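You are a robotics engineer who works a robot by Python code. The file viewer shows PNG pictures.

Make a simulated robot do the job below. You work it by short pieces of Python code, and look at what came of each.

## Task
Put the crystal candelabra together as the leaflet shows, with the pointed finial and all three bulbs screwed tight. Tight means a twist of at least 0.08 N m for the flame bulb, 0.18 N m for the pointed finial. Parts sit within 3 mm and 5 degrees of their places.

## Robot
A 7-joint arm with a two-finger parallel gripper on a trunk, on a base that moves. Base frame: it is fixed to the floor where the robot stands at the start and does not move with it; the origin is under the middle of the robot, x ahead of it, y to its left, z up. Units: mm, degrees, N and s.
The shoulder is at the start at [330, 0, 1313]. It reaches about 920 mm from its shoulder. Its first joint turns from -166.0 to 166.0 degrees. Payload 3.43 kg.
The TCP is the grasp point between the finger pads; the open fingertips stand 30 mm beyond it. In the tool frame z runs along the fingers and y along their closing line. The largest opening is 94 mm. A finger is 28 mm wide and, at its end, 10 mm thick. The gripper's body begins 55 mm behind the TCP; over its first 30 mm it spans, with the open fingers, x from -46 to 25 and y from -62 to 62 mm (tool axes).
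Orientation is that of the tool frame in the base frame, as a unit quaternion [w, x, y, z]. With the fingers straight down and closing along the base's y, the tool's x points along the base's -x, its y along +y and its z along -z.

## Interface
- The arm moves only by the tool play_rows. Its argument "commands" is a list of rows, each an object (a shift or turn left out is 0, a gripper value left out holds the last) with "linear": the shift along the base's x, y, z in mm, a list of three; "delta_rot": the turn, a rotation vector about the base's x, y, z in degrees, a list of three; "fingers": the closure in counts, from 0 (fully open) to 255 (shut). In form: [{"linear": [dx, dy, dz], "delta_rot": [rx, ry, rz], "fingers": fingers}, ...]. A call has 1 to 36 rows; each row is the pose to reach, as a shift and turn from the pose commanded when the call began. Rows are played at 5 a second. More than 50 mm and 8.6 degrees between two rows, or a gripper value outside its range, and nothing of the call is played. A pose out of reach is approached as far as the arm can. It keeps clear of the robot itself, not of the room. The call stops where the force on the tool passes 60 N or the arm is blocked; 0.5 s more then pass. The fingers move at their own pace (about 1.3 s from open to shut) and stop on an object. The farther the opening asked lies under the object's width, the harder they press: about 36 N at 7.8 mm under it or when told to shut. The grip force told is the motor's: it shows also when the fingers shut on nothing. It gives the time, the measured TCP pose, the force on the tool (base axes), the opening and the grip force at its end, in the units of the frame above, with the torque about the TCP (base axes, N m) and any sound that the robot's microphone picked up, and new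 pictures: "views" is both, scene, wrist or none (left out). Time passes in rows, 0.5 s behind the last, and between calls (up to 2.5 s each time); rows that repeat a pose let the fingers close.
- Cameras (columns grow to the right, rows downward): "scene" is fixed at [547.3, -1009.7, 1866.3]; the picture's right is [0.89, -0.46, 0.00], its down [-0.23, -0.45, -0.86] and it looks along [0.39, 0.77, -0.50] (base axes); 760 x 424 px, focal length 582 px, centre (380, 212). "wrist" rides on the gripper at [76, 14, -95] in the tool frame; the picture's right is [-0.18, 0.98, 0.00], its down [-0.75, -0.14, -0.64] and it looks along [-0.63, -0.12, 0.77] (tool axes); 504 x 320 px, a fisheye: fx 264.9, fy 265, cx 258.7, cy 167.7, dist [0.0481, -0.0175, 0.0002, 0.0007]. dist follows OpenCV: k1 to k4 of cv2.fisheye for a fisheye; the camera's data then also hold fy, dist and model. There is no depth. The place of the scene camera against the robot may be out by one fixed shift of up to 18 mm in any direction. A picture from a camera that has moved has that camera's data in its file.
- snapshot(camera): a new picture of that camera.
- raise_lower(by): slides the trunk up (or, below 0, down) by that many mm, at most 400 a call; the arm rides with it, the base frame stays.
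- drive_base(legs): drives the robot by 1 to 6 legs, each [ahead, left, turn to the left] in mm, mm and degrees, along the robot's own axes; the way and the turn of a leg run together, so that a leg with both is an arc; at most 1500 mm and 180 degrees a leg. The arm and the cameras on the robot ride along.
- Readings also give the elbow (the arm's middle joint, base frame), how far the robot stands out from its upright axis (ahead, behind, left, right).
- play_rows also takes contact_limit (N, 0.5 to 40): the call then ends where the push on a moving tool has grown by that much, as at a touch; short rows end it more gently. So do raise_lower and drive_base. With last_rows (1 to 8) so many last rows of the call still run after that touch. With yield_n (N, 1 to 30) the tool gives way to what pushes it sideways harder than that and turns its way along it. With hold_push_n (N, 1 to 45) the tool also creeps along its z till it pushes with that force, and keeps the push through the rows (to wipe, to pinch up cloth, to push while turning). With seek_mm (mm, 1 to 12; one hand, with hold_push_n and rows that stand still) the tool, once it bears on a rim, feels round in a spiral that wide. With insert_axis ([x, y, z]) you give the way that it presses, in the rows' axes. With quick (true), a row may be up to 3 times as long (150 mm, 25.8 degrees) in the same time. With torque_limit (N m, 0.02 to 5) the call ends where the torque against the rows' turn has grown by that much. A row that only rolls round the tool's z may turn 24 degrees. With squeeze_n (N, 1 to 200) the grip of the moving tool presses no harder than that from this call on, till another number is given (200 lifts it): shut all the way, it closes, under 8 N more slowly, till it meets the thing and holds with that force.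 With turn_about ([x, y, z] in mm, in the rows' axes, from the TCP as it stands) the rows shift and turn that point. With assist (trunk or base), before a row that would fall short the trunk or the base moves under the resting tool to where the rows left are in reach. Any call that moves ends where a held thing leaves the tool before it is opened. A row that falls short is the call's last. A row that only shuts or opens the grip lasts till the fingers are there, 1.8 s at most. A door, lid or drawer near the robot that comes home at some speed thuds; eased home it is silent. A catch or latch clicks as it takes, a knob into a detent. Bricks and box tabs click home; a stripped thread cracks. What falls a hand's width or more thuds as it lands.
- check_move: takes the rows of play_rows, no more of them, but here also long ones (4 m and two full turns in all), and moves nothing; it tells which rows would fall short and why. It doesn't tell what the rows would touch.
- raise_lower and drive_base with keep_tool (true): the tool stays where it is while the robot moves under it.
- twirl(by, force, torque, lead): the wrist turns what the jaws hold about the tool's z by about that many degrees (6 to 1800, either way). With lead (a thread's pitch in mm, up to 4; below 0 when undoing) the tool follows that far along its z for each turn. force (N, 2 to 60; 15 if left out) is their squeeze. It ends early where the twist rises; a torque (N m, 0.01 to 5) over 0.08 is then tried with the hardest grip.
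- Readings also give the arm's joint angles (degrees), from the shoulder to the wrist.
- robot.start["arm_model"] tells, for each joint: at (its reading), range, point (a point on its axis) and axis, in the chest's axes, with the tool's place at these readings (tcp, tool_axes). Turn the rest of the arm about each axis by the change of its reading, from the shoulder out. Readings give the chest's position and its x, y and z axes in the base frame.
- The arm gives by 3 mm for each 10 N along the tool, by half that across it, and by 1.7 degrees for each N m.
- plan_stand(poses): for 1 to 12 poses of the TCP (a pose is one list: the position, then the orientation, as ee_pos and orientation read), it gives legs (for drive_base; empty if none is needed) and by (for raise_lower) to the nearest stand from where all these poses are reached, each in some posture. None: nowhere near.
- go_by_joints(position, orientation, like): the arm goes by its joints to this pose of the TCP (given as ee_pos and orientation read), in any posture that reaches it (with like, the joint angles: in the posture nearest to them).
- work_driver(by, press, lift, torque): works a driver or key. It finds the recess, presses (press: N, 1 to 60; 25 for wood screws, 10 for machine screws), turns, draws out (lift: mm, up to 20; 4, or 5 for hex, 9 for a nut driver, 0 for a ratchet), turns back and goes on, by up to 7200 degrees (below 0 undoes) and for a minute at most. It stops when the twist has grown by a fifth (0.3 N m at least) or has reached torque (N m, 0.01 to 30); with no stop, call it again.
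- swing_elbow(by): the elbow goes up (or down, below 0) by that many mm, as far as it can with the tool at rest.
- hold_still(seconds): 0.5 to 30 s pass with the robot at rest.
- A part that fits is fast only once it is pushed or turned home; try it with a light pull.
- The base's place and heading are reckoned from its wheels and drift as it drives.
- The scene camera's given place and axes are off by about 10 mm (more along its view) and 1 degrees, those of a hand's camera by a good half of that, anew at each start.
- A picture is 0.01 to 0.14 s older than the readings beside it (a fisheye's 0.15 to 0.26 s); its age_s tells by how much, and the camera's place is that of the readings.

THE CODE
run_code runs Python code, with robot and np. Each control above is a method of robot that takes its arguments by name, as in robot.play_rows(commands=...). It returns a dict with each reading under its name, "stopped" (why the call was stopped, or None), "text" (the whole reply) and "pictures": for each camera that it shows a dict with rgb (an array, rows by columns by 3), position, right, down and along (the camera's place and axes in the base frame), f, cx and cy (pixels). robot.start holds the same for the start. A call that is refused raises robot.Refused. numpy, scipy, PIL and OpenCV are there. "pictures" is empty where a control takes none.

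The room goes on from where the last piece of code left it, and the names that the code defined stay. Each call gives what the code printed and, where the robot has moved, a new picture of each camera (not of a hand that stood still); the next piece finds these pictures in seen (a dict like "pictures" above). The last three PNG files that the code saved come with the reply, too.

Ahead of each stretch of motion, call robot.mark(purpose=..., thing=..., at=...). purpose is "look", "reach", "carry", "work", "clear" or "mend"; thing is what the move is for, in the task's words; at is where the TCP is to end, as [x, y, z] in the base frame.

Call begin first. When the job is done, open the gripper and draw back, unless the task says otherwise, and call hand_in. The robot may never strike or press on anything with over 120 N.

Request:
begin()

```text
The code runs in /workdir/runs/start0.
t: 0.0
ee_pos: [349.1, 398.0, 1238.6]
orientation: [0.0, 0.0, 1.0, 0.0]
force: [-0.1, 0.5, 0.4]
torque: [0.02, -0.01, -0.01]
gripper_width: 93.7
finger_force: 0.1
joint angles: [-138.9, 88.1, 67.1, 108.2, -95.6, -112.3, 30.0]
elbow: [74.4, 270.1, 1311.9]
trunk travel left (down, up): [-508.0, 102.0]
robot x, y, heading: [-0.5, 1.3, 0.0]
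stands out: [552.0, 450.0, 506.0, 290.0]
chest position: [330.3, 0.7, 1312.4]
chest axes: [[1.0, 0.0, 0.0], [0.0, 1.0, -0.0001], [0.0, 0.0001, 1.0]]
at 0 s; pictures: scene, wrist
```

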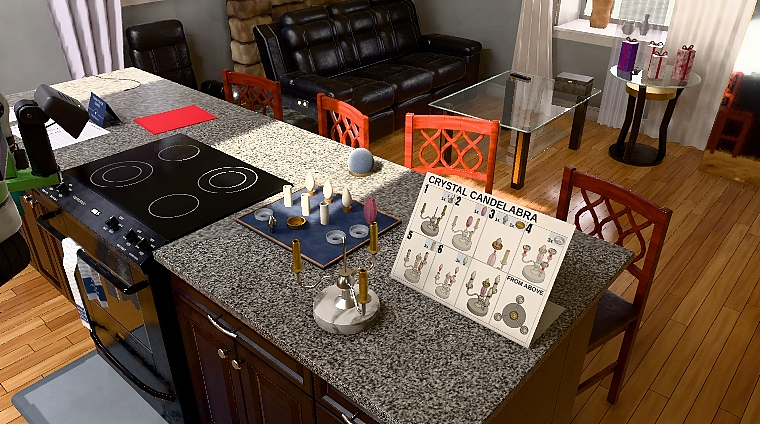

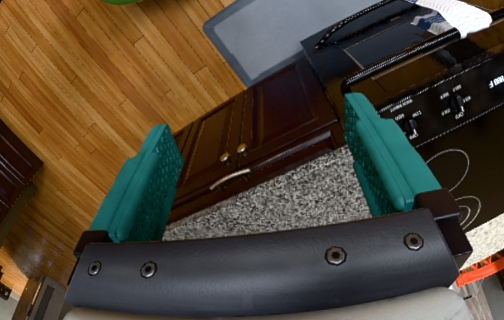

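```python
from PIL import Image
import cv2
print(robot.start.keys())
p=robot.start['pictures']['scene']
print({k:v for k,v in p.items() if k!='rgb'})
print({k:v for k,v in robot.start['pictures']['wrist'].items() if k!='rgb'})
print(robot.start['arm_model'])
def crop(rgb,box,s,name):
    im=Image.fromarray(rgb.astype(np.uint8)).crop(box)
    im=im.resize((int(im.width*s),int(im.height*s)),Image.LANCZOS); im.save(name)
ims=[robot.snapshot(camera='scene')['pictures']['scene']['rgb'].astype(float) for i in range(8)]
avg=np.mean(ims,0)
print(np.std(ims,0).mean())
crop(avg,(380,160,590,360),5,'a.png')
crop(avg,(225,160,415,345),5.5,'b.png')
```

```text
dict_keys(['stopped', 'text', 't', 'ee_pos', 'orientation', 'force', 'torque', 'gripper_width', 'finger_force', 'joint angles', 'elbow', 'trunk travel left (down, up)', 'robot x, y, heading', 'stands out', 'chest position', 'chest axes', 'pictures', 'arm_model'])
{'position': array([  547.3, -1009.7,  1866.3]), 'right': array([ 0.8896, -0.4567,  0.    ]), 'down': array([-0.2301, -0.4483, -0.8638]), 'along': array([ 0.3945,  0.7684, -0.5039]), 'f': 582.5, 'cx': 380.0, 'cy': 212.0, 'age_s': 0.104}
{'position': array([ 272.1,  412.6, 1333. ]), 'right': array([ 0.1852,  0.9827, -0.0015]), 'down': array([ 0.7542, -0.1412,  0.6413]), 'along': array([ 0.6299, -0.1199, -0.7674]), 'f': 264.9, 'cx': 258.7, 'cy': 167.7, 'fy': 265.0, 'dist': array([ 0.0481, -0.0175,  0.0002,  0.0007]), 'model': 'fisheye', 'age_s': 0.21}
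{'at': [-138.93, 88.09, 67.08, 108.22, -95.59, -112.34, 29.96], 'range': [[-164.0, 164.0], [-66.0, 124.0], [-147.0, 147.0], [2.0, 147.0], [-164.0, 164.0], [-115.0, 115.0], [-172.0, 172.0]], 'point': [[-0.1, -0.2, 100.2], [-0.1, -0.2, 0.2], [-83.9, 72.9, -3.5], [-257.2, 269.8, 2.5], [-192.8, 350.1, 45.9], [18.8, 397.6, 131.0], [18.8, 397.6, 61.0]], 'axis': [[0.0, 0.0001, -1.0], [0.657, 0.7539, 0.0001], [-0.7534, 0.6567, -0.0333], [0.2791, 0.2735, -0.9205], [0.8011, 0.4623, 0.3802], [0.4998, -0.8661, -0.0001], [0.0001, 0.0002, -1.0]], 'slides': [False, False, False, False, False, False, False], 'tcp': [18.8, 397.6, -74.0], 'tool_axes': [[-1.0, -0.0005, -0.0001], [-0.0005, 1.0, 0.0002], [0.0001, 0.0002, -1.0]]}
0.6599034504826549
at 0 s; pictures: a.png, b.png
```

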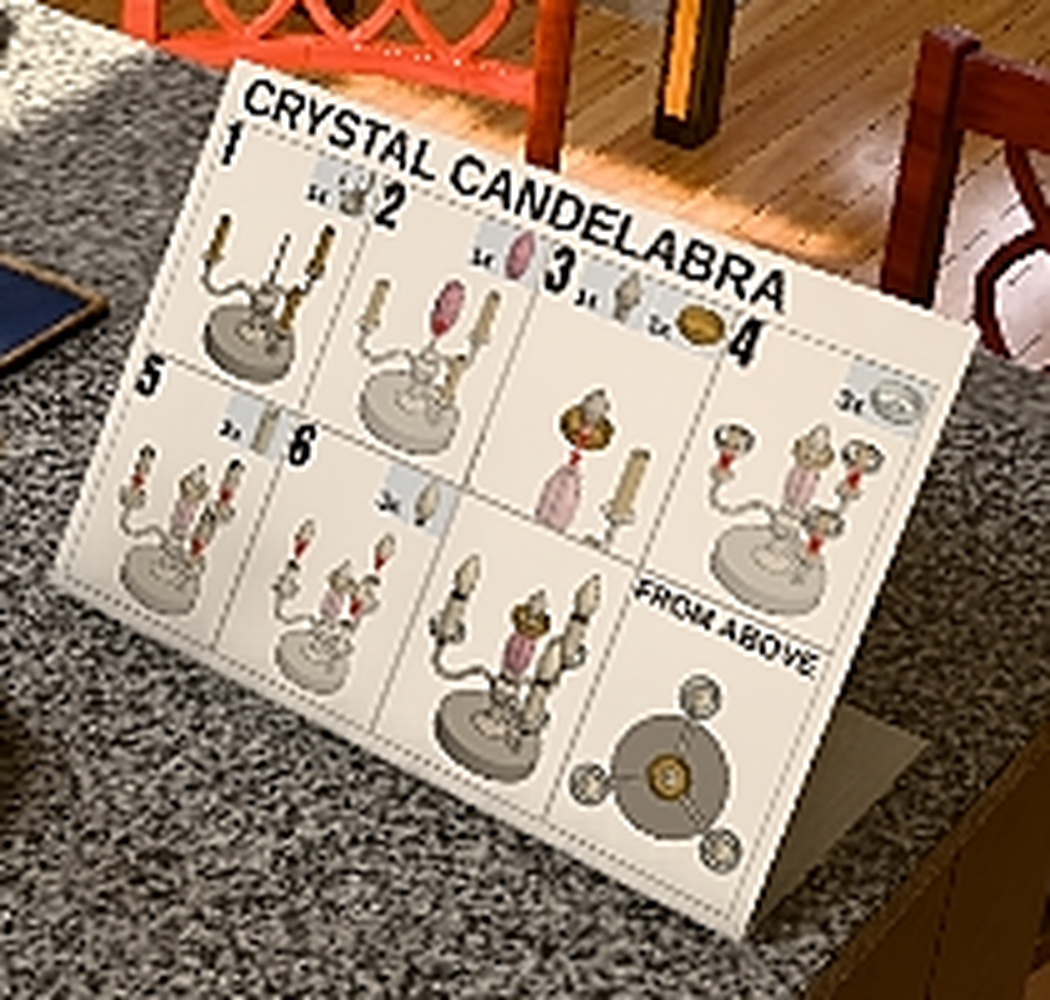

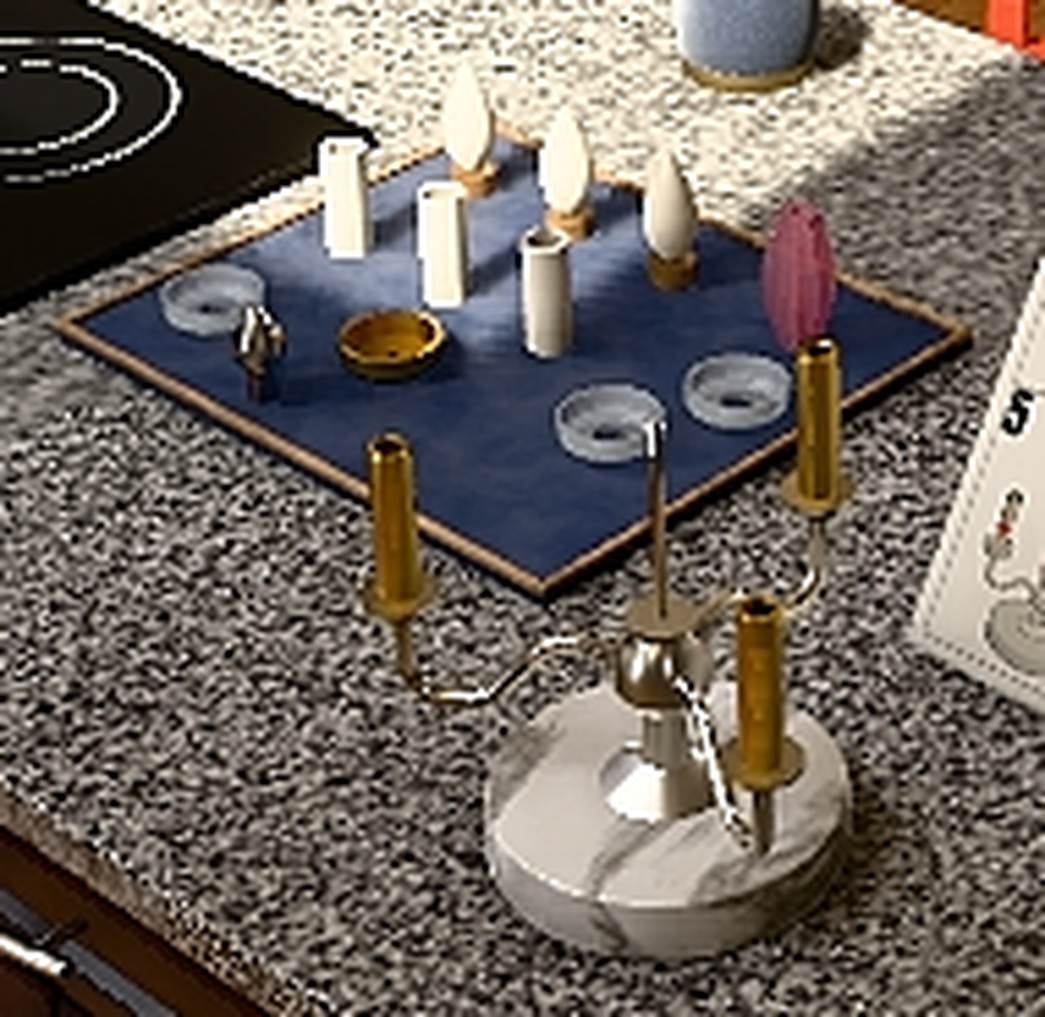

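```python
from scipy.spatial.transform import Rotation as Rot
from scipy.optimize import least_squares
def ray(p,u,v):
    if p.get('model')=='fisheye':
        x=(u-p['cx'])/p['f']; y=(v-p['cy'])/p['fy']; td=np.hypot(x,y); k=p['dist']; t=td
        for i in range(20):
            f=t*(1+k[0]*t**2+k[1]*t**4+k[2]*t**6+k[3]*t**8)-td
            df=1+3*k[0]*t**2+5*k[1]*t**4+7*k[2]*t**6+9*k[3]*t**8
            t-=f/df
        s=np.sin(t)/max(td,1e-9)
        d=x*s*p['right']+y*s*p['down']+np.cos(t)*p['along']
    else:
        d=(u-p['cx'])/p['f']*p['right']+(v-p['cy'])/p['f']*p['down']+p['along']
    return np.array(p['position'],float),d/np.linalg.norm(d)
def proj(p,X):
    X=np.asarray(X,float); d=X-p['position']
    x=d@p['right'];y=d@p['down'];z=d@p['along']
    if p.get('model')=='fisheye':
        r=np.hypot(x,y); t=np.arctan2(r,z); k=p['dist']
        td=t*(1+k[0]*t**2+k[1]*t**4+k[2]*t**6+k[3]*t**8)
        return np.stack([p['cx']+p['f']*td*x/np.maximum(r,1e-9),p['cy']+p['fy']*td*y/np.maximum(r,1e-9)],-1)
    return np.stack([p['cx']+p['f']*x/z,p['cy']+p['f']*y/z],-1)
def atz(p,u,v,z):
    o,d=ray(p,u,v); return o+d*(z-o[2])/d[2]
def tri(rays):
    A=np.zeros((3,3));b=np.zeros(3)
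    for o,d in rays:
        M=np.eye(3)-np.outer(d,d);A+=M;b+=M@o
    X=np.linalg.solve(A,b)
    return X,[float(np.linalg.norm(np.cross(X-o,d))) for o,d in rays]
np.set_printoptions(precision=2,suppress=True)
S0=dict(robot.start['pictures']['scene']);S0['rgb']=avg
W0=robot.start['pictures']['wrist']
crop(W0['rgb'],(150,0,504,260),3,'a.png')
crop(avg,(0,170,300,424),3.5,'b.png')
print(tri([ray(S0,222,353),ray(W0,241,149)]),tri([ray(S0,235,364),ray(W0,224,157)]))
for z in (880,900,920,940):
    print(z,[atz(S0,*q,z)[:2] for q in [(153,255),(235,219),(324,268),(401,221),(347,315),(390,275),(528,347),(633,253),(380,423)]])
# rectified leaflet
src=np.float32([[427.5,171.5],[576,225],[528.5,348],[390,275]])-0.5
dst=np.float32([[0,0],[1260,0],[1260,890],[0,890]])
Image.fromarray(cv2.warpPerspective(avg.astype(np.uint8),cv2.getPerspectiveTransform(src,dst),(1260,890),flags=cv2.INTER_CUBIC)).save('c.png')
```

```text
(array([709.01, 275.03, 699.54]), [2.4663403325536795, 2.4663403325538154]) (array([729.97, 217.31, 698.22]), [1.8863875562984487, 1.8863875562980805])
880 [array([600.88, 577.1 ]), array([873.89, 671.65]), array([1029.33,  282.88]), array([1353.92,  410.9 ]), array([1003.04,   64.26]), array([1182.82,  166.08]), array([1341.84, -241.41]), array([1882.9 ,  -69.19]), array([ 923.02, -277.93])]
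900 [array([599.79, 544.92]), array([867.26, 637.56]), array([1019.56,  256.67]), array([1337.56,  382.1 ]), array([993.8 ,  42.48]), array([1169.94,  142.23]), array([1325.73, -256.99]), array([1855.82,  -88.26]), array([ 915.4 , -292.77])]
920 [array([598.71, 512.74]), array([860.64, 603.46]), array([1009.78,  230.46]), array([1321.21,  353.29]), array([984.56,  20.71]), array([1157.05,  118.39]), array([1309.61, -272.56]), array([1828.73, -107.33]), array([ 907.78, -307.6 ])]
940 [array([597.62, 480.57]), array([854.02, 569.37]), array([1000.01,  204.24]), array([1304.85,  324.48]), array([975.32,  -1.07]), array([1144.16,   94.55]), array([1293.5 , -288.14]), array([1801.65, -126.4 ]), array([ 900.17, -322.44])]
at 0 s; pictures: a.png, b.png, c.png
```

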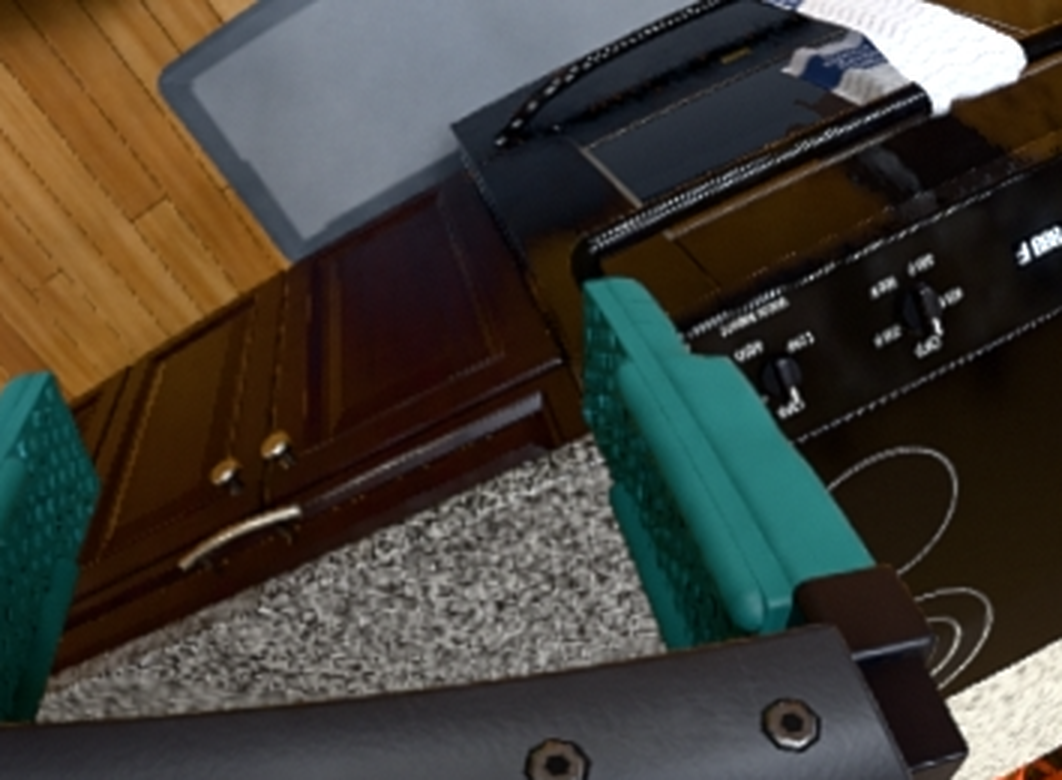

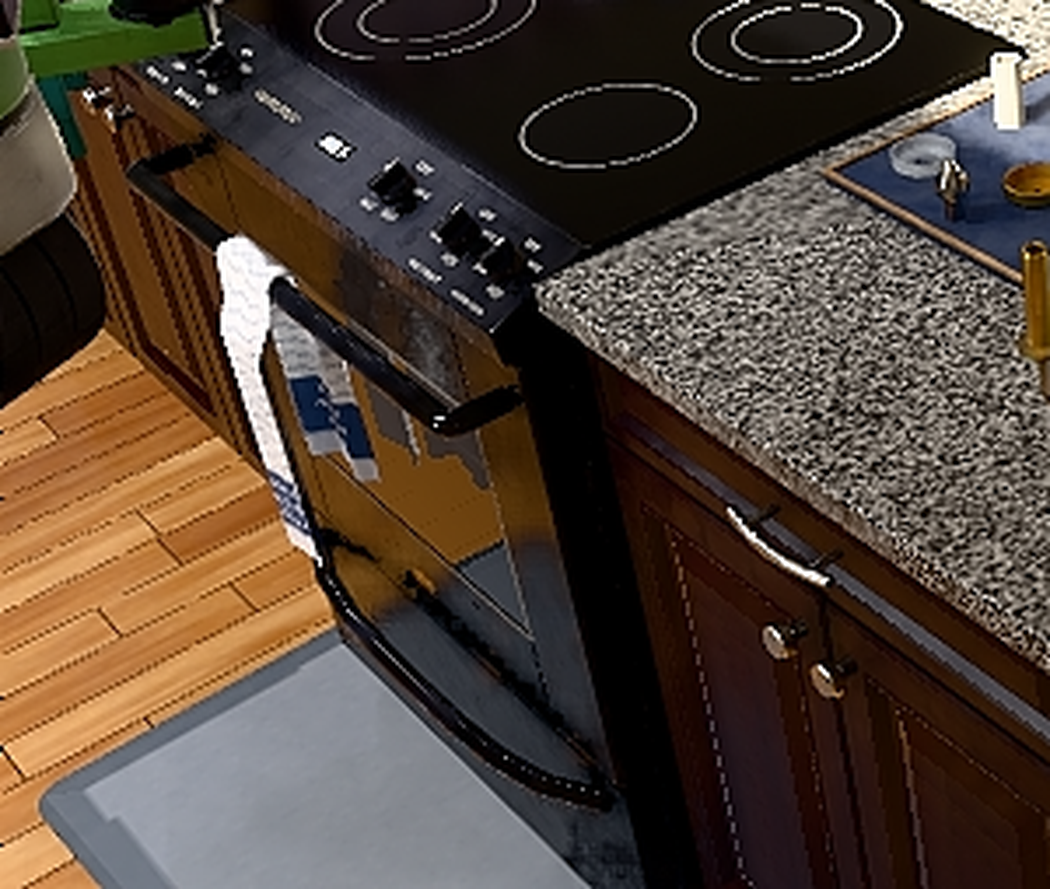

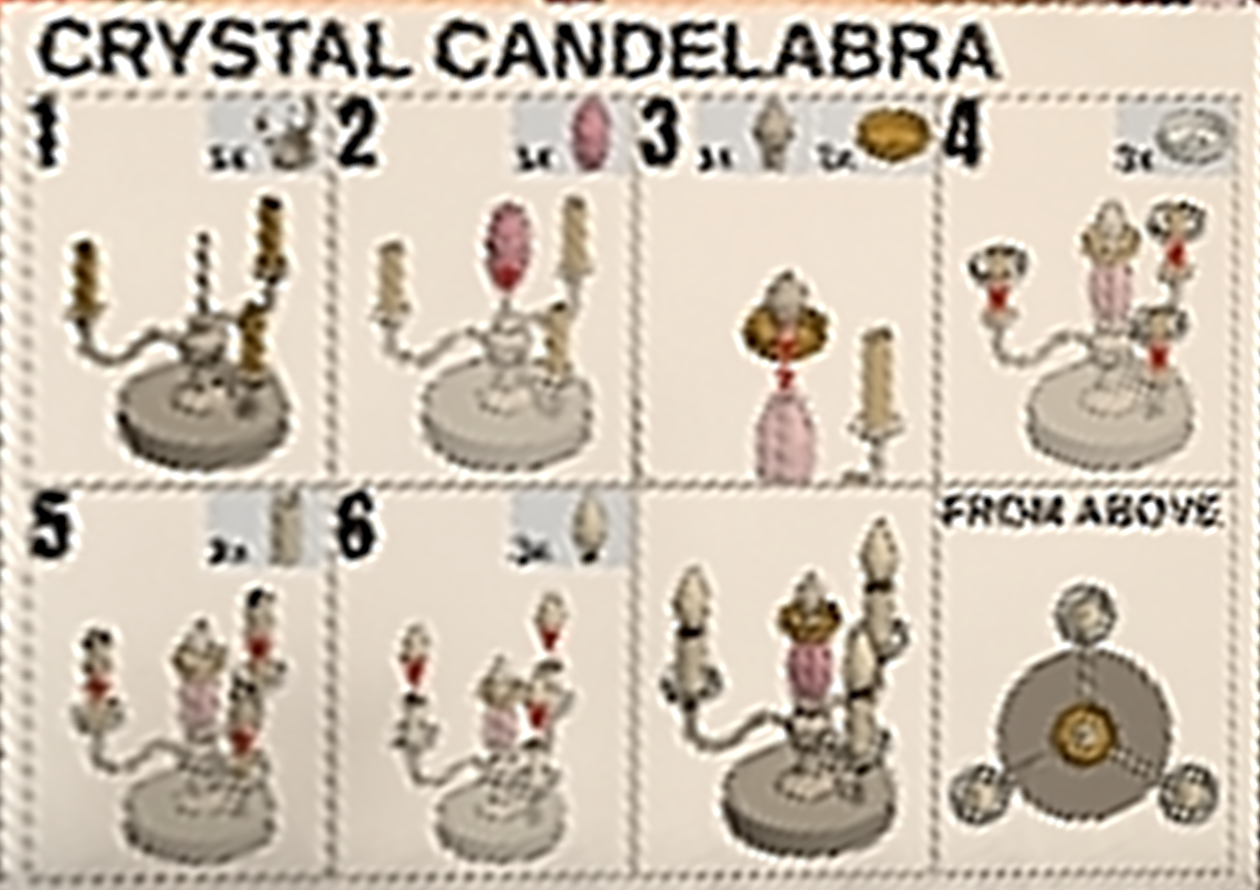

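```python
def b2s(u,v): return (225+u/5.5,160+v/5.5)
n=np.array([0.935,0.353,0]); tl=np.array([-0.353,0.935,0])
pts={'pink':(800,352),'dishA':(610,435),'dishB':(738,403),'dishC':(213,310),'cap':(392,358),'finial':(258,398),'s1':(350,250),'s2':(445,298),'s3':(548,345),'b1':(475,188),'b2':(570,232),'b3':(672,280)}
for z in (905,920,935):
  print(z,[ (atz(W0,*q,z)@n).round() for q in [(178,232),(346.7,150)]],[ (atz(S0,*q,z)@n).round() for q in [(154,252),(300,360)]])
P={}
for k,q in pts.items():
    P[k]=atz(S0,*b2s(*q),922); print(k,P[k],(P[k]@n).round(),(P[k]@tl).round())
c=atz(S0,*b2s(668,840),918); print(c,c@n,c@tl)
for z in (1080,1100,1120,1140):
    T=[atz(S0,*b2s(*q),z) for q in [(390,445),(817,347),(760,608)]]
    print(z,T,np.mean(T,0),[np.linalg.norm(t-np.mean(T,0)) for t in T], atz(S0,*b2s(654,422),z))
q=[0,0,1,0]
poses=[[*P[k][:2],960,*q] for k in ['pink','dishC','b1','b3','finial']]+[[c[0],c[1]-100,1200,*q],[c[0]+100,c[1],1200,*q]]
print(robot.plan_stand(poses=poses))
crop(avg,(0,60,140,320),4,'a.png')
```

```text
905 [np.float64(788.0), np.float64(758.0)] [np.float64(760.0), np.float64(757.0)]
920 [np.float64(774.0), np.float64(746.0)] [np.float64(751.0), np.float64(748.0)]
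935 [np.float64(761.0), np.float64(733.0)] [np.float64(741.0), np.float64(739.0)]
pink [1226.4   377.98  922.  ] 1280.0 -80.0
dishA [1096.56  347.75  922.  ] 1148.0 -62.0
dishB [1172.14  345.35  922.  ] 1218.0 -91.0
dishC [945.47 574.47 922.  ] 1087.0 203.0
cap [1019.1   477.13  922.  ] 1121.0 86.0
finial [938.7  470.98 922.  ] 1044.0 109.0
s1 [1039.43  605.05  922.  ] 1185.0 199.0
s2 [1069.57  526.12  922.  ] 1186.0 114.0
s3 [1102.66  450.06  922.  ] 1190.0 32.0
b1 [1134.11  643.5   922.  ] 1288.0 201.0
b2 [1164.69  565.41  922.  ] 1289.0 118.0
b3 [1195.55  484.86  922.  ] 1289.0 31.0
[987.84  31.37 918.  ] 934.7018754536258 -319.37353813198206
1080 [array([ 913.52,  158.14, 1080.  ]), array([1121.92,  146.18, 1080.  ]), array([1007.44,  -29.31, 1080.  ])] [1014.29   91.67 1080.  ] [np.float64(120.72252988162505), np.float64(120.64276965571983), np.float64(121.17668130982875)] [1026.75  121.48 1080.  ]
1100 [array([ 904.2 ,  128.44, 1100.  ]), array([1107.3 ,  116.78, 1100.  ]), array([ 995.74,  -54.25, 1100.  ])] [1002.41   63.66 1100.  ] [np.float64(117.65188178594593), np.float64(117.57415030799692), np.float64(118.09448160717493)] [1014.55   92.71 1100.  ]
1120 [array([ 894.89,   98.73, 1120.  ]), array([1092.68,   87.38, 1120.  ]), array([ 984.03,  -79.19, 1120.  ])] [ 990.54   35.64 1120.  ] [np.float64(114.5812336902668), np.float64(114.50553096027438), np.float64(115.01228190452144)] [1002.36   63.93 1120.  ]
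1140 [array([ 885.57,   69.03, 1140.  ]), array([1078.07,   57.98, 1140.  ]), array([ 972.33, -104.12, 1140.  ])] [ 978.66    7.63 1140.  ] [np.float64(111.51058559458775), np.float64(111.43691161255137), np.float64(111.93008220186763)] [ 990.16   35.16 1140.  ]
{'stopped': None, 'text': 'legs: [[375.0, 300.0, 0.0]]\nby: 0.0', 'legs': [[375.0, 300.0, 0.0]], 'by': 0.0, 'pictures': {}}
at 0 s; pictures: scene, wrist, a.png
```

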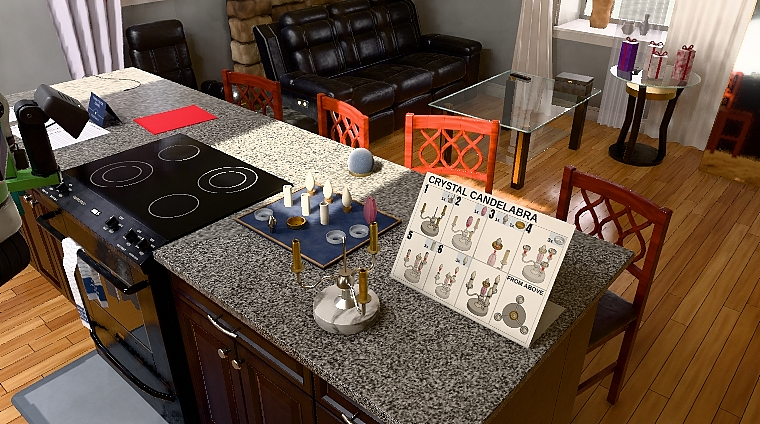

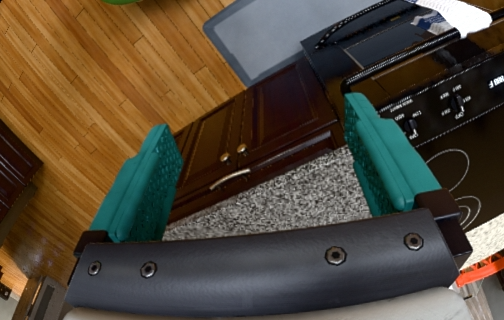

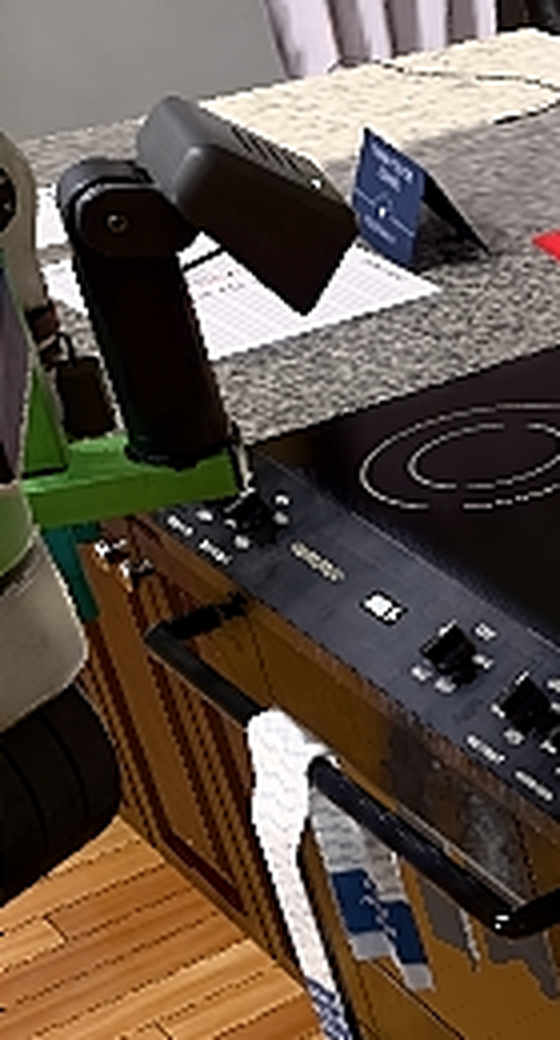

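```python
def nt(X): return np.array([X@n,X@tl,X[2]])
for z in (100,200,300,400,500): print('green',z,atz(W0,122,3,z))
print('mat',nt(atz(S0,11,400,0)),nt(atz(W0,203,26,0)),nt(atz(S0,97,350,0)))
X,e=tri([ray(S0,440/3.5,170+425/3.5),ray(W0,150+590/3,250/3)]);print('handle',nt(X),e)
X,e=tri([ray(S0,605/3.5,170+800/3.5),ray(W0,150+502/3,143/3)]);print('handle low',nt(X),e)
for y in (-100,0,100):
    for q in [(88,115),(58,180),(15,270),(30,250)]:
        o,d=ray(S0,*q); print(y,q,o+d*(y-o[1])/d[1])
AM=robot.start['arm_model']
A_at=np.array(AM['at']);A_p=np.array(AM['point']);A_ax=np.array(AM['axis']);A_ax/=np.linalg.norm(A_ax,axis=1)[:,None];A_r=np.array(AM['range'])
def fk(q):
    R=np.eye(3);t=np.zeros(3);J=[]
    for i in range(7):
        J.append(R@A_p[i]+t)
        Ri=Rot.from_rotvec(A_ax[i]*np.radians(q[i]-A_at[i])).as_matrix()
        t=t+R@(A_p[i]-Ri@A_p[i]);R=R@Ri
    return R@np.array(AM['tcp'])+t,R@np.array(AM['tool_axes']).T,np.array(J)
print(fk(np.zeros(7)))
```

```text
green 100 [ 199.63 -214.93  100.  ]
green 200 [ 205.51 -164.03  200.  ]
green 300 [ 211.38 -113.14  300.  ]
green 400 [217.26 -62.24 400.  ]
green 500 [223.14 -11.35 500.  ]
mat [ 381.37 1103.09    0.  ] [443.42 -55.86   0.  ] [ 750.21 1125.76    0.  ]
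handle [673.04 345.66 792.55] [5.153647721403593, 5.153647721403768]
handle low [733.2  352.37 284.78] [6.066420560865101, 6.06642056086522]
-100 (88, 115) [ 536.16 -100.   1560.75]
-100 (58, 180) [ 473.67 -100.   1469.14]
-100 (15, 270) [ 379.9  -100.   1334.94]
-100 (30, 250) [ 408.15 -100.   1363.46]
0 (88, 115) [ 534.93    0.   1527.17]
0 (58, 180) [ 465.58    0.   1425.48]
0 (15, 270) [ 361.5     0.   1276.53]
0 (30, 250) [ 392.86    0.   1308.19]
100 (88, 115) [ 533.71  100.   1493.58]
100 (58, 180) [ 457.48  100.   1381.82]
100 (15, 270) [ 343.1   100.   1218.12]
100 (30, 250) [ 377.56  100.   1252.91]
(array([  -0.17,  -64.89, -904.76]), array([[-1.,  0., -0.],
       [ 0.,  1., -0.],
       [ 0., -0., -1.]]), array([[  -0.1 ,   -0.2 ,  100.2 ],
       [  -0.11,   -0.18,    0.2 ],
       [  -0.11,   -0.23, -111.06],
       [  37.42,   -0.2 , -370.74],
       [  -0.13,   -0.19, -475.95],
       [  -0.15,  -64.83, -699.76],
       [  -0.16,  -64.85, -769.76]]))
at 0 s; pictures: none, as the robot has not moved
```

```python
goal=380*n+90*tl
th=np.radians(20.7)
v=Rot.from_rotvec([0,0,-th/2]).apply(goal)/(np.sin(th/2)/(th/2))
print(goal,v)
tcp_end=goal+Rot.from_rotvec([0,0,th]).apply([349,398,1238.6])
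robot.mark(purpose='reach',thing='pink crystal',at=[float(x) for x in tcp_end])
r=robot.drive_base(legs=[[float(v[0]),float(v[1]),20.7]])
print(r['text'])
```

```text
[323.53 218.29   0.  ] [359.44 157.47   0.  ]
t: 3.2
ee_pos: [510.8, 710.0, 1239.7]
orientation: [-0.003, -0.182, 0.983, 0.001]
force: [0.1, -0.2, -0.3]
torque: [-0.02, 0.01, -0.01]
gripper_width: 93.7
finger_force: 0.0
joint angles: [-134.2, 87.8, 70.6, 101.7, -92.4, -111.4, 32.3]
elbow: [311.5, 525.9, 1312.5]
trunk travel left (down, up): [-508.0, 102.0]
robot x, y, heading: [327.8, 217.3, 21.0]
stands out: [528.0, 476.0, 501.0, 323.0]
chest position: [628.0, 293.2, 1320.7]
chest axes: [[0.934, 0.3569, 0.0165], [-0.3572, 0.9336, 0.0287], [-0.0052, -0.0327, 0.9995]]
at 3 s; pictures: scene, wrist
```

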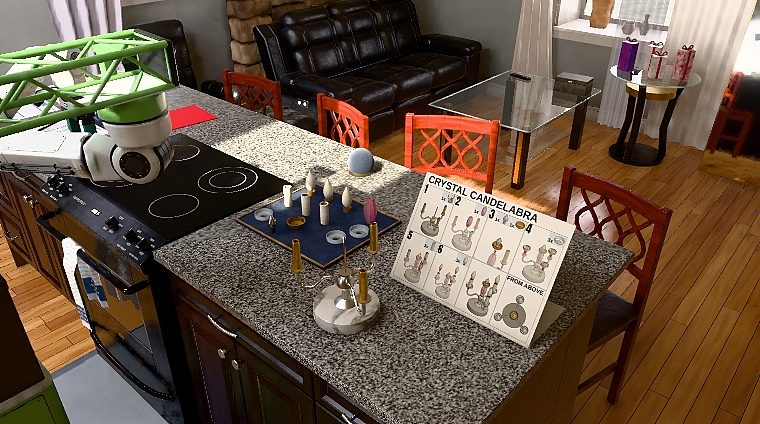

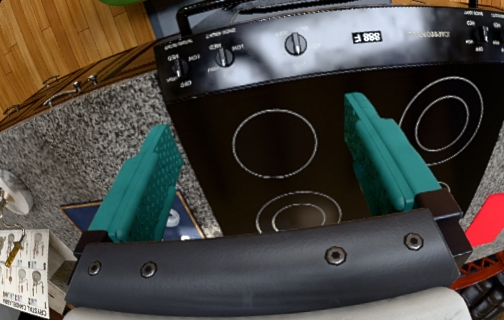

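```python
LOG=[];PICS=[]
last=r
def Rq(q): return Rot.from_quat([q[1],q[2],q[3],q[0]])
def Rdown(yaw): return Rot.from_euler('z',yaw,degrees=True)*Rq([0,0,1,0])
def rows_for(way,R1=None,fingers=None,step=40,bez=True,st=None,f0=None,nmin=2):
    st=st or last
    p0=np.array(st['ee_pos'],float);R0=Rq(st['orientation'])
    C=np.array([p0]+[np.array(w,float) for w in way])
    if bez and len(C)>2:
        for it in range(4):   # Chaikin corner cutting
            N=[C[0]]
            for i in range(len(C)-1):
                a,b=C[i],C[i+1]
                if i>0: N.append(0.75*a+0.25*b)
                if i<len(C)-2: N.append(0.25*a+0.75*b)
            N.append(C[-1]);C=np.array(N)
    s=np.r_[0,np.cumsum(np.linalg.norm(np.diff(C,axis=0),axis=1))]
    rv=np.zeros(3) if R1 is None else np.degrees((R1*R0.inv()).as_rotvec())
    N=int(max(nmin,np.ceil(s[-1]*1.25/step),np.ceil(np.linalg.norm(rv)*1.25/7.5)))
    rows=[]
    for i in range(1,N+1):
        u=i/N;u=0.5*u+0.5*(3*u*u-2*u**3)
        p=np.array([np.interp(u*s[-1],s,C[:,k]) for k in range(3)]) if s[-1]>1e-6 else p0
        row={'linear':[float(x) for x in p-p0],'delta_rot':[float(x) for x in rv*u]}
        if fingers is not None: row['fingers']=int(fingers)
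        rows.append(row)
    return rows
def note(r,tag=''):
    global last
    last=r;LOG.append(r)
    if 'wrist' in r.get('pictures',{}):
        PICS.append(dict(r['pictures']['wrist'],ee=np.array(r['ee_pos']),q=r['orientation'],tag=tag,w=r['gripper_width'],scene=r['pictures'].get('scene')))
        print('pic',len(PICS)-1)
    print(r['text'])
    return r
def go(way,R1=None,fingers=None,step=40,tag='',**kw):
    return note(robot.play_rows(commands=rows_for(way,R1,fingers,step),views='both',**kw),tag)
def mark(p,t,at): robot.mark(purpose=p,thing=t,at=[float(x) for x in at])
PICS.append(dict(r['pictures'].get('wrist',seen['wrist']),ee=np.array(r['ee_pos']),q=r['orientation'],tag='stand',w=93.7,scene=seen['scene']))
def chk(plist):
    p0=np.array(last['ee_pos']);R0=Rq(last['orientation'])
    rows=[{'linear':[float(x) for x in np.array(p[:3])-p0],'delta_rot':[float(x) for x in np.degrees((Rdown(p[3])*R0.inv()).as_rotvec())]} for p in plist]
    print(robot.check_move(commands=rows)['text'])
chk([(900,520,1200,21),(1226,378,1100,10),(1226,378,980,10),(1226,378,1200,10),(990,35,1230,-30),(990,35,1120,-30),(895,99,1230,-30),(984,-79,1230,-30),(984,-79,1080,-30),(984,-79,1230,-30),(1134,643,1100,21),(1134,643,980,21),(939,471,950,21)])
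print(robot.snapshot(camera='wrist').keys())
```

```text
would fall short: row 1, 2, 3, 4, 5, 6, 7, 8, 9, 10, 11, 12, 13 (row 1: the arm would meet the robot's body; short by 234.0 mm and 0.0 degrees; another posture of the arm reaches the last pose; with assist the robot looks for a place from which the rows are in reach)
dict_keys(['stopped', 'text', 'taken', 'pictures'])
at 3 s; pictures: scene, wrist
```

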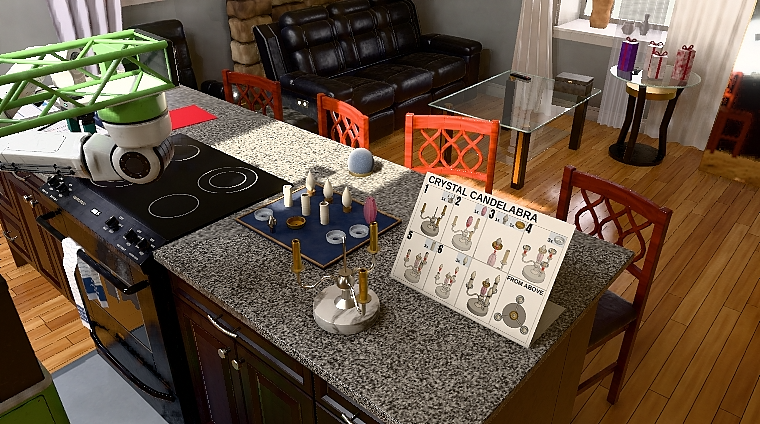

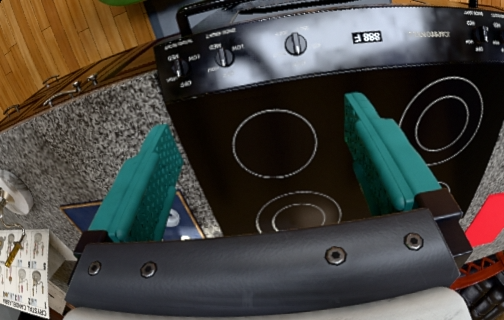

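```python
rest=[(1226,378,1100,10),(1226,378,980,10),(1226,378,1200,10),(990,35,1230,-30),(990,35,1120,-30),(895,99,1230,-30),(984,-79,1230,-30),(984,-79,1080,-30),(984,-79,1230,-30),(1134,643,1100,21),(1134,643,980,21),(939,471,950,21)]
chk([(750,720,1170,21),(950,580,1130,21)]+rest)
chk([(700,700,1120,21),(930,540,1120,21)]+rest)
chk([(800,760,1200,21),(1000,600,1150,21)]+rest)
```

```text
every row is in reach
every row is in reach
would fall short: row 1 (row 1: the arm would meet the robot's body; short by 12.0 mm and 0.0 degrees; another posture of the arm reaches the last pose; with assist the robot looks for a place from which the rows are in reach)
at 3 s; pictures: scene, wrist
```

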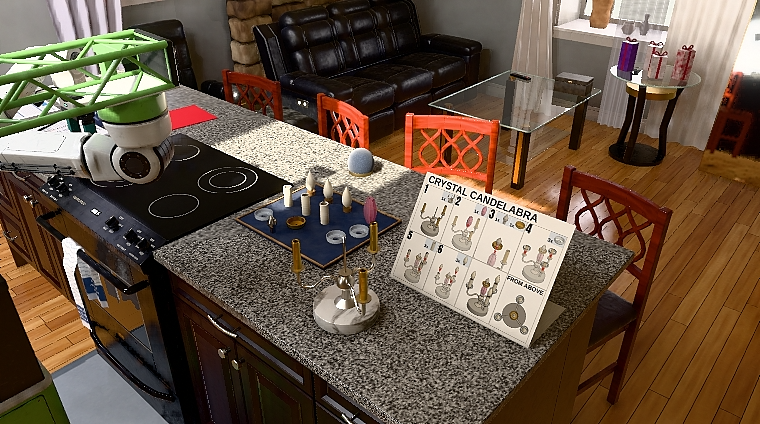

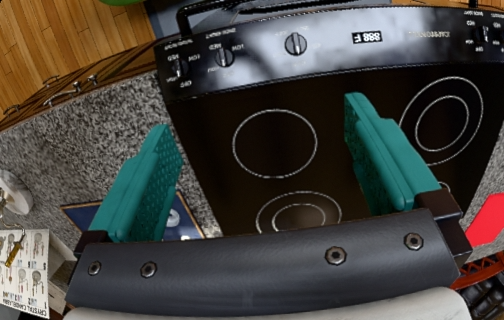

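```python
rows=rows_for([(720,700,1120),(930,540,1120)],Rdown(10))
c_=robot.check_move(commands=rows)['text'];print(c_)
if c_.startswith('every'):
    mark('reach','pink crystal',(1226,378,980))
    go([(720,700,1120),(930,540,1120)],Rdown(10),tag='tray1')
    crop(PICS[-1]['rgb'],(0,0,504,260),3,'a.png')
```

```text
every row is in reach
pic 1
t: 6.8
ee_pos: [926.9, 541.6, 1119.2]
orientation: [-0.004, -0.09, 0.996, 0.002]
force: [-0.1, 0.8, -0.9]
torque: [0.01, 0.0, -0.04]
gripper_width: 93.7
finger_force: 0.1
joint angles: [-75.4, 81.1, 84.7, 114.4, -85.8, -98.6, -27.7]
elbow: [628.7, 704.5, 1255.2]
joints allow a turn about the tool's z of: [50.0, -130.0]
trunk travel left (down, up): [-508.0, 102.0]
robot x, y, heading: [331.8, 213.6, 21.0]
stands out: [765.0, 476.0, 386.0, 324.0]
chest position: [628.1, 292.2, 1320.1]
chest axes: [[0.934, 0.3568, 0.0164], [-0.3571, 0.9336, 0.0285], [-0.0052, -0.0325, 0.9995]]
at 7 s; pictures: scene, wrist, a.png
```

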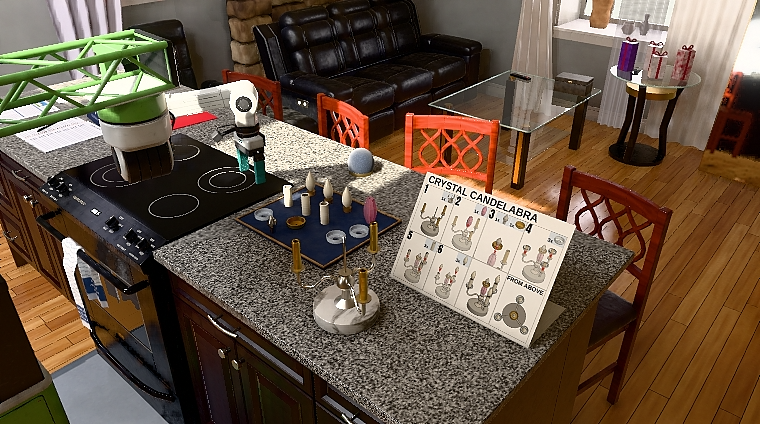

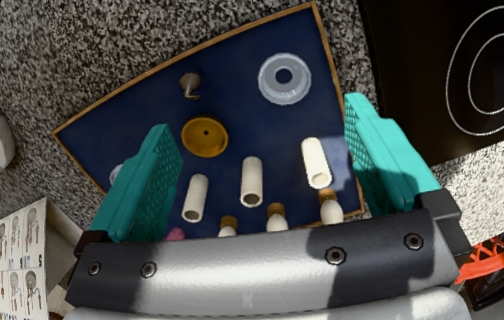

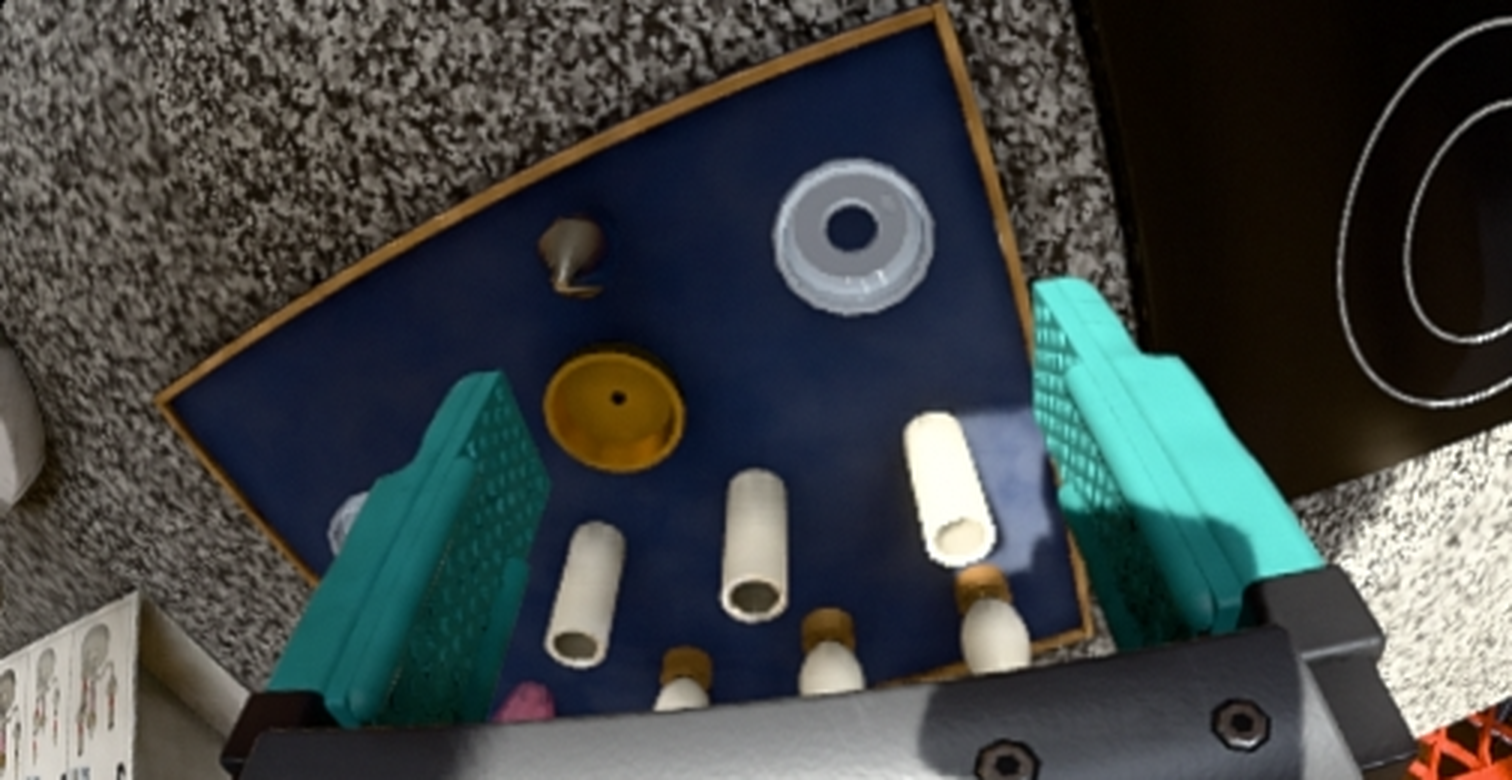

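```python
def avgpic(k=4):
    p=PICS[-1]
    w=[robot.snapshot(camera='wrist')['pictures']['wrist'] for i in range(k)]
    p['rgb1']=p['rgb']
    p['rgb']=np.mean([x['rgb'].astype(float) for x in w],0)
    for key in ('position','right','down','along'):
        p[key+'1']=p[key];p[key]=np.mean([x[key] for x in w],0)
    s=[robot.snapshot(camera='scene')['pictures']['scene'] for i in range(k)]
    p['scene']=dict(s[-1],rgb=np.mean([x['rgb'].astype(float) for x in s],0))
    print('cam',p['position1'],[x['position'] for x in w][::3],np.degrees(np.linalg.norm(p['along']-p['along1'])).round(3))
avgpic()
go([(1085,450,1105)],Rdown(0),tag='tray2');avgpic()
crop(PICS[-1]['rgb'],(0,0,504,260),3,'a.png')
```

```text
cam [ 848.2  541.8 1213.7] [array([ 848.2,  541.8, 1213.7]), array([ 848.2,  541.8, 1213.7])] 0.0
pic 2
t: 9.1
ee_pos: [1090.6, 451.8, 1100.7]
orientation: [0.004, 0.002, 1.0, -0.001]
force: [0.0, 1.0, 0.5]
torque: [0.03, -0.02, 0.01]
gripper_width: 93.7
finger_force: 0.1
joint angles: [-46.5, 81.5, 84.9, 93.6, -83.5, -94.6, -25.4]
elbow: [810.6, 660.5, 1261.4]
joints allow a turn about the tool's z of: [200.0, -140.0]
trunk travel left (down, up): [-508.0, 102.0]
robot x, y, heading: [331.8, 213.6, 21.0]
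stands out: [891.0, 476.0, 343.0, 324.0]
chest position: [628.4, 292.2, 1320.6]
chest axes: [[0.9341, 0.3567, 0.0163], [-0.357, 0.9337, 0.0285], [-0.005, -0.0325, 0.9995]]
cam [1013.5  467.2 1194.9] [array([1013.5,  467.2, 1194.9]), array([1013.5,  467.2, 1194.9])] 0.0
at 9 s; pictures: scene, wrist, a.png
```

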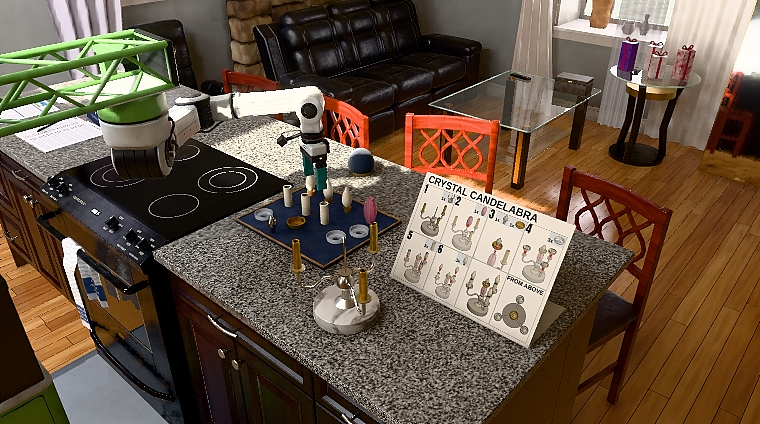

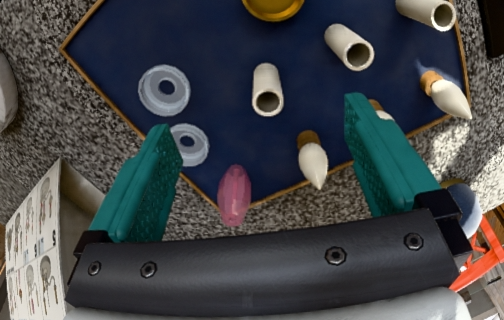

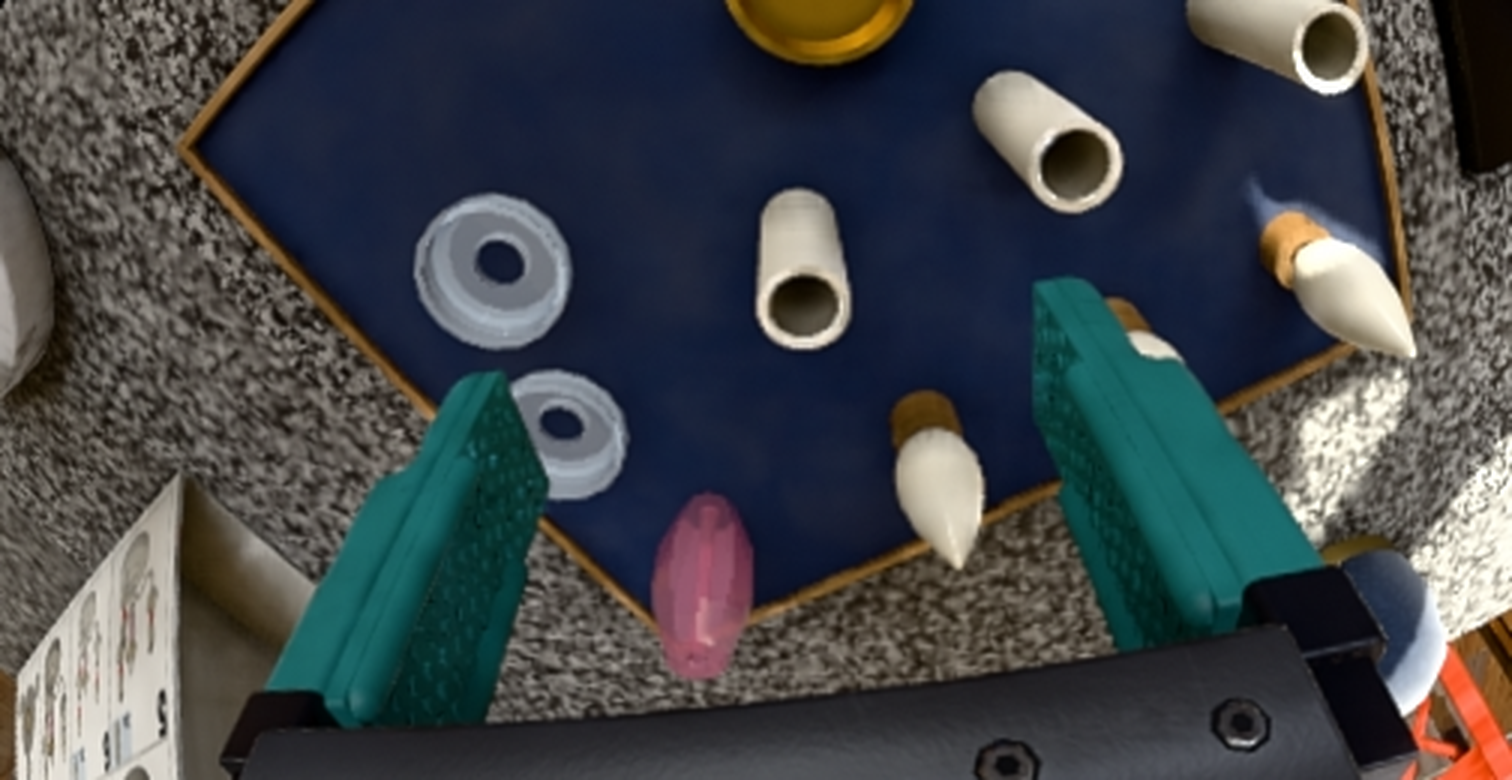

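```python
def c3(u,v,s=3,o=(0,0)): return (o[0]+u/s-0.5,o[1]+v/s-0.5)
obs={'s3':{1:(576,647),2:(803,306)},'s2':{1:(755,597),2:(1075,165)},'s1':{1:(961,538),2:(1330,45)},'corner':{1:(157,401),2:(179,148)}}
sc={'s3':b2s(543,238),'s2':b2s(441,189),'s1':b2s(344,144),'corner':b2s(543,592)}
for k,o in obs.items():
    X,e=tri([ray(PICS[i],*c3(*q)) for i,q in o.items()]);print(k,X,e,proj(S0,X),sc[k])
def toolcam(p):
    R=Rq(p['q']).as_matrix()
    return dict(p,position=R.T@(p['position']-p['ee']),right=R.T@p['right'],down=R.T@p['down'],along=R.T@p['along'])
for p in PICS:
    t=toolcam(p);print(t['position'],np.array([t['right'],t['down'],t['along']]).ravel()*100)
from PIL import ImageDraw
def over(p,box,s,name,lines=(),dots=(),gain=1.0):
    im=Image.fromarray(np.clip(255*(p['rgb']/255.)**(1/gain),0,255).astype(np.uint8)).crop(box)
    im=im.resize((int(im.width*s),int(im.height*s)),Image.BICUBIC);d=ImageDraw.Draw(im)
    for L in lines:
        uv=(proj(p,np.array(L))+0.5-np.array(box[:2]))*s
        d.line([tuple(x) for x in uv],fill=(255,0,0),width=1)
    for X in dots:
        u,v=(proj(p,np.array(X))+0.5-np.array(box[:2]))*s
        d.line([(u-5,v),(u+5,v)],fill=(0,255,0));d.line([(u,v-5),(u,v+5)],fill=(0,255,0))
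    if name: im.save(name)
    return im
t=toolcam(PICS[2])
L=[]
for sg in (-1,1):
    y=sg*46.85
    L.append([(14,y,-30),(14,y,0),(14,y,30),(-14,y,30),(-14,y,0),(-14,y,-30)]);L.append([(14,y,30),(14,y+sg*10,30)])
L.append([(0,0,z) for z in range(0,200,10)])
over(t,(70,70,470,270),3.8,'a.png',L,gain=1.4)
```

```text
s3 [1112.59  454.    991.43] [1.1895322385350453, 1.1895322385349916] [326.07 202.05] (323.72727272727275, 203.27272727272728)
s2 [1082.7   533.42  989.42] [1.1880440966265284, 1.1880440966267152] [307.63 193.77] (305.1818181818182, 194.36363636363637)
s1 [1051.52  613.33  988.73] [0.6596465120142804, 0.6596465120144002] [289.71 185.6 ] (287.54545454545456, 186.1818181818182)
corner [1016.02  225.45  923.69] [1.5106017999761094, 1.5106017999761905] [326.74 267.27] (323.72727272727275, 267.6363636363636)
[ 76.06  15.01 -93.73] [-18.46  98.28   0.09 -75.51 -14.13 -64.02 -62.92 -11.89  76.82]
[ 78.11  14.75 -93.84] [-18.32  98.31  -0.03 -75.32 -14.05 -64.25 -63.17 -11.74  76.62]
[ 76.4   14.9  -94.84] [-18.49  98.27   0.08 -75.26 -14.11 -64.31 -63.19 -11.95  76.58]
at 9 s; pictures: a.png
```

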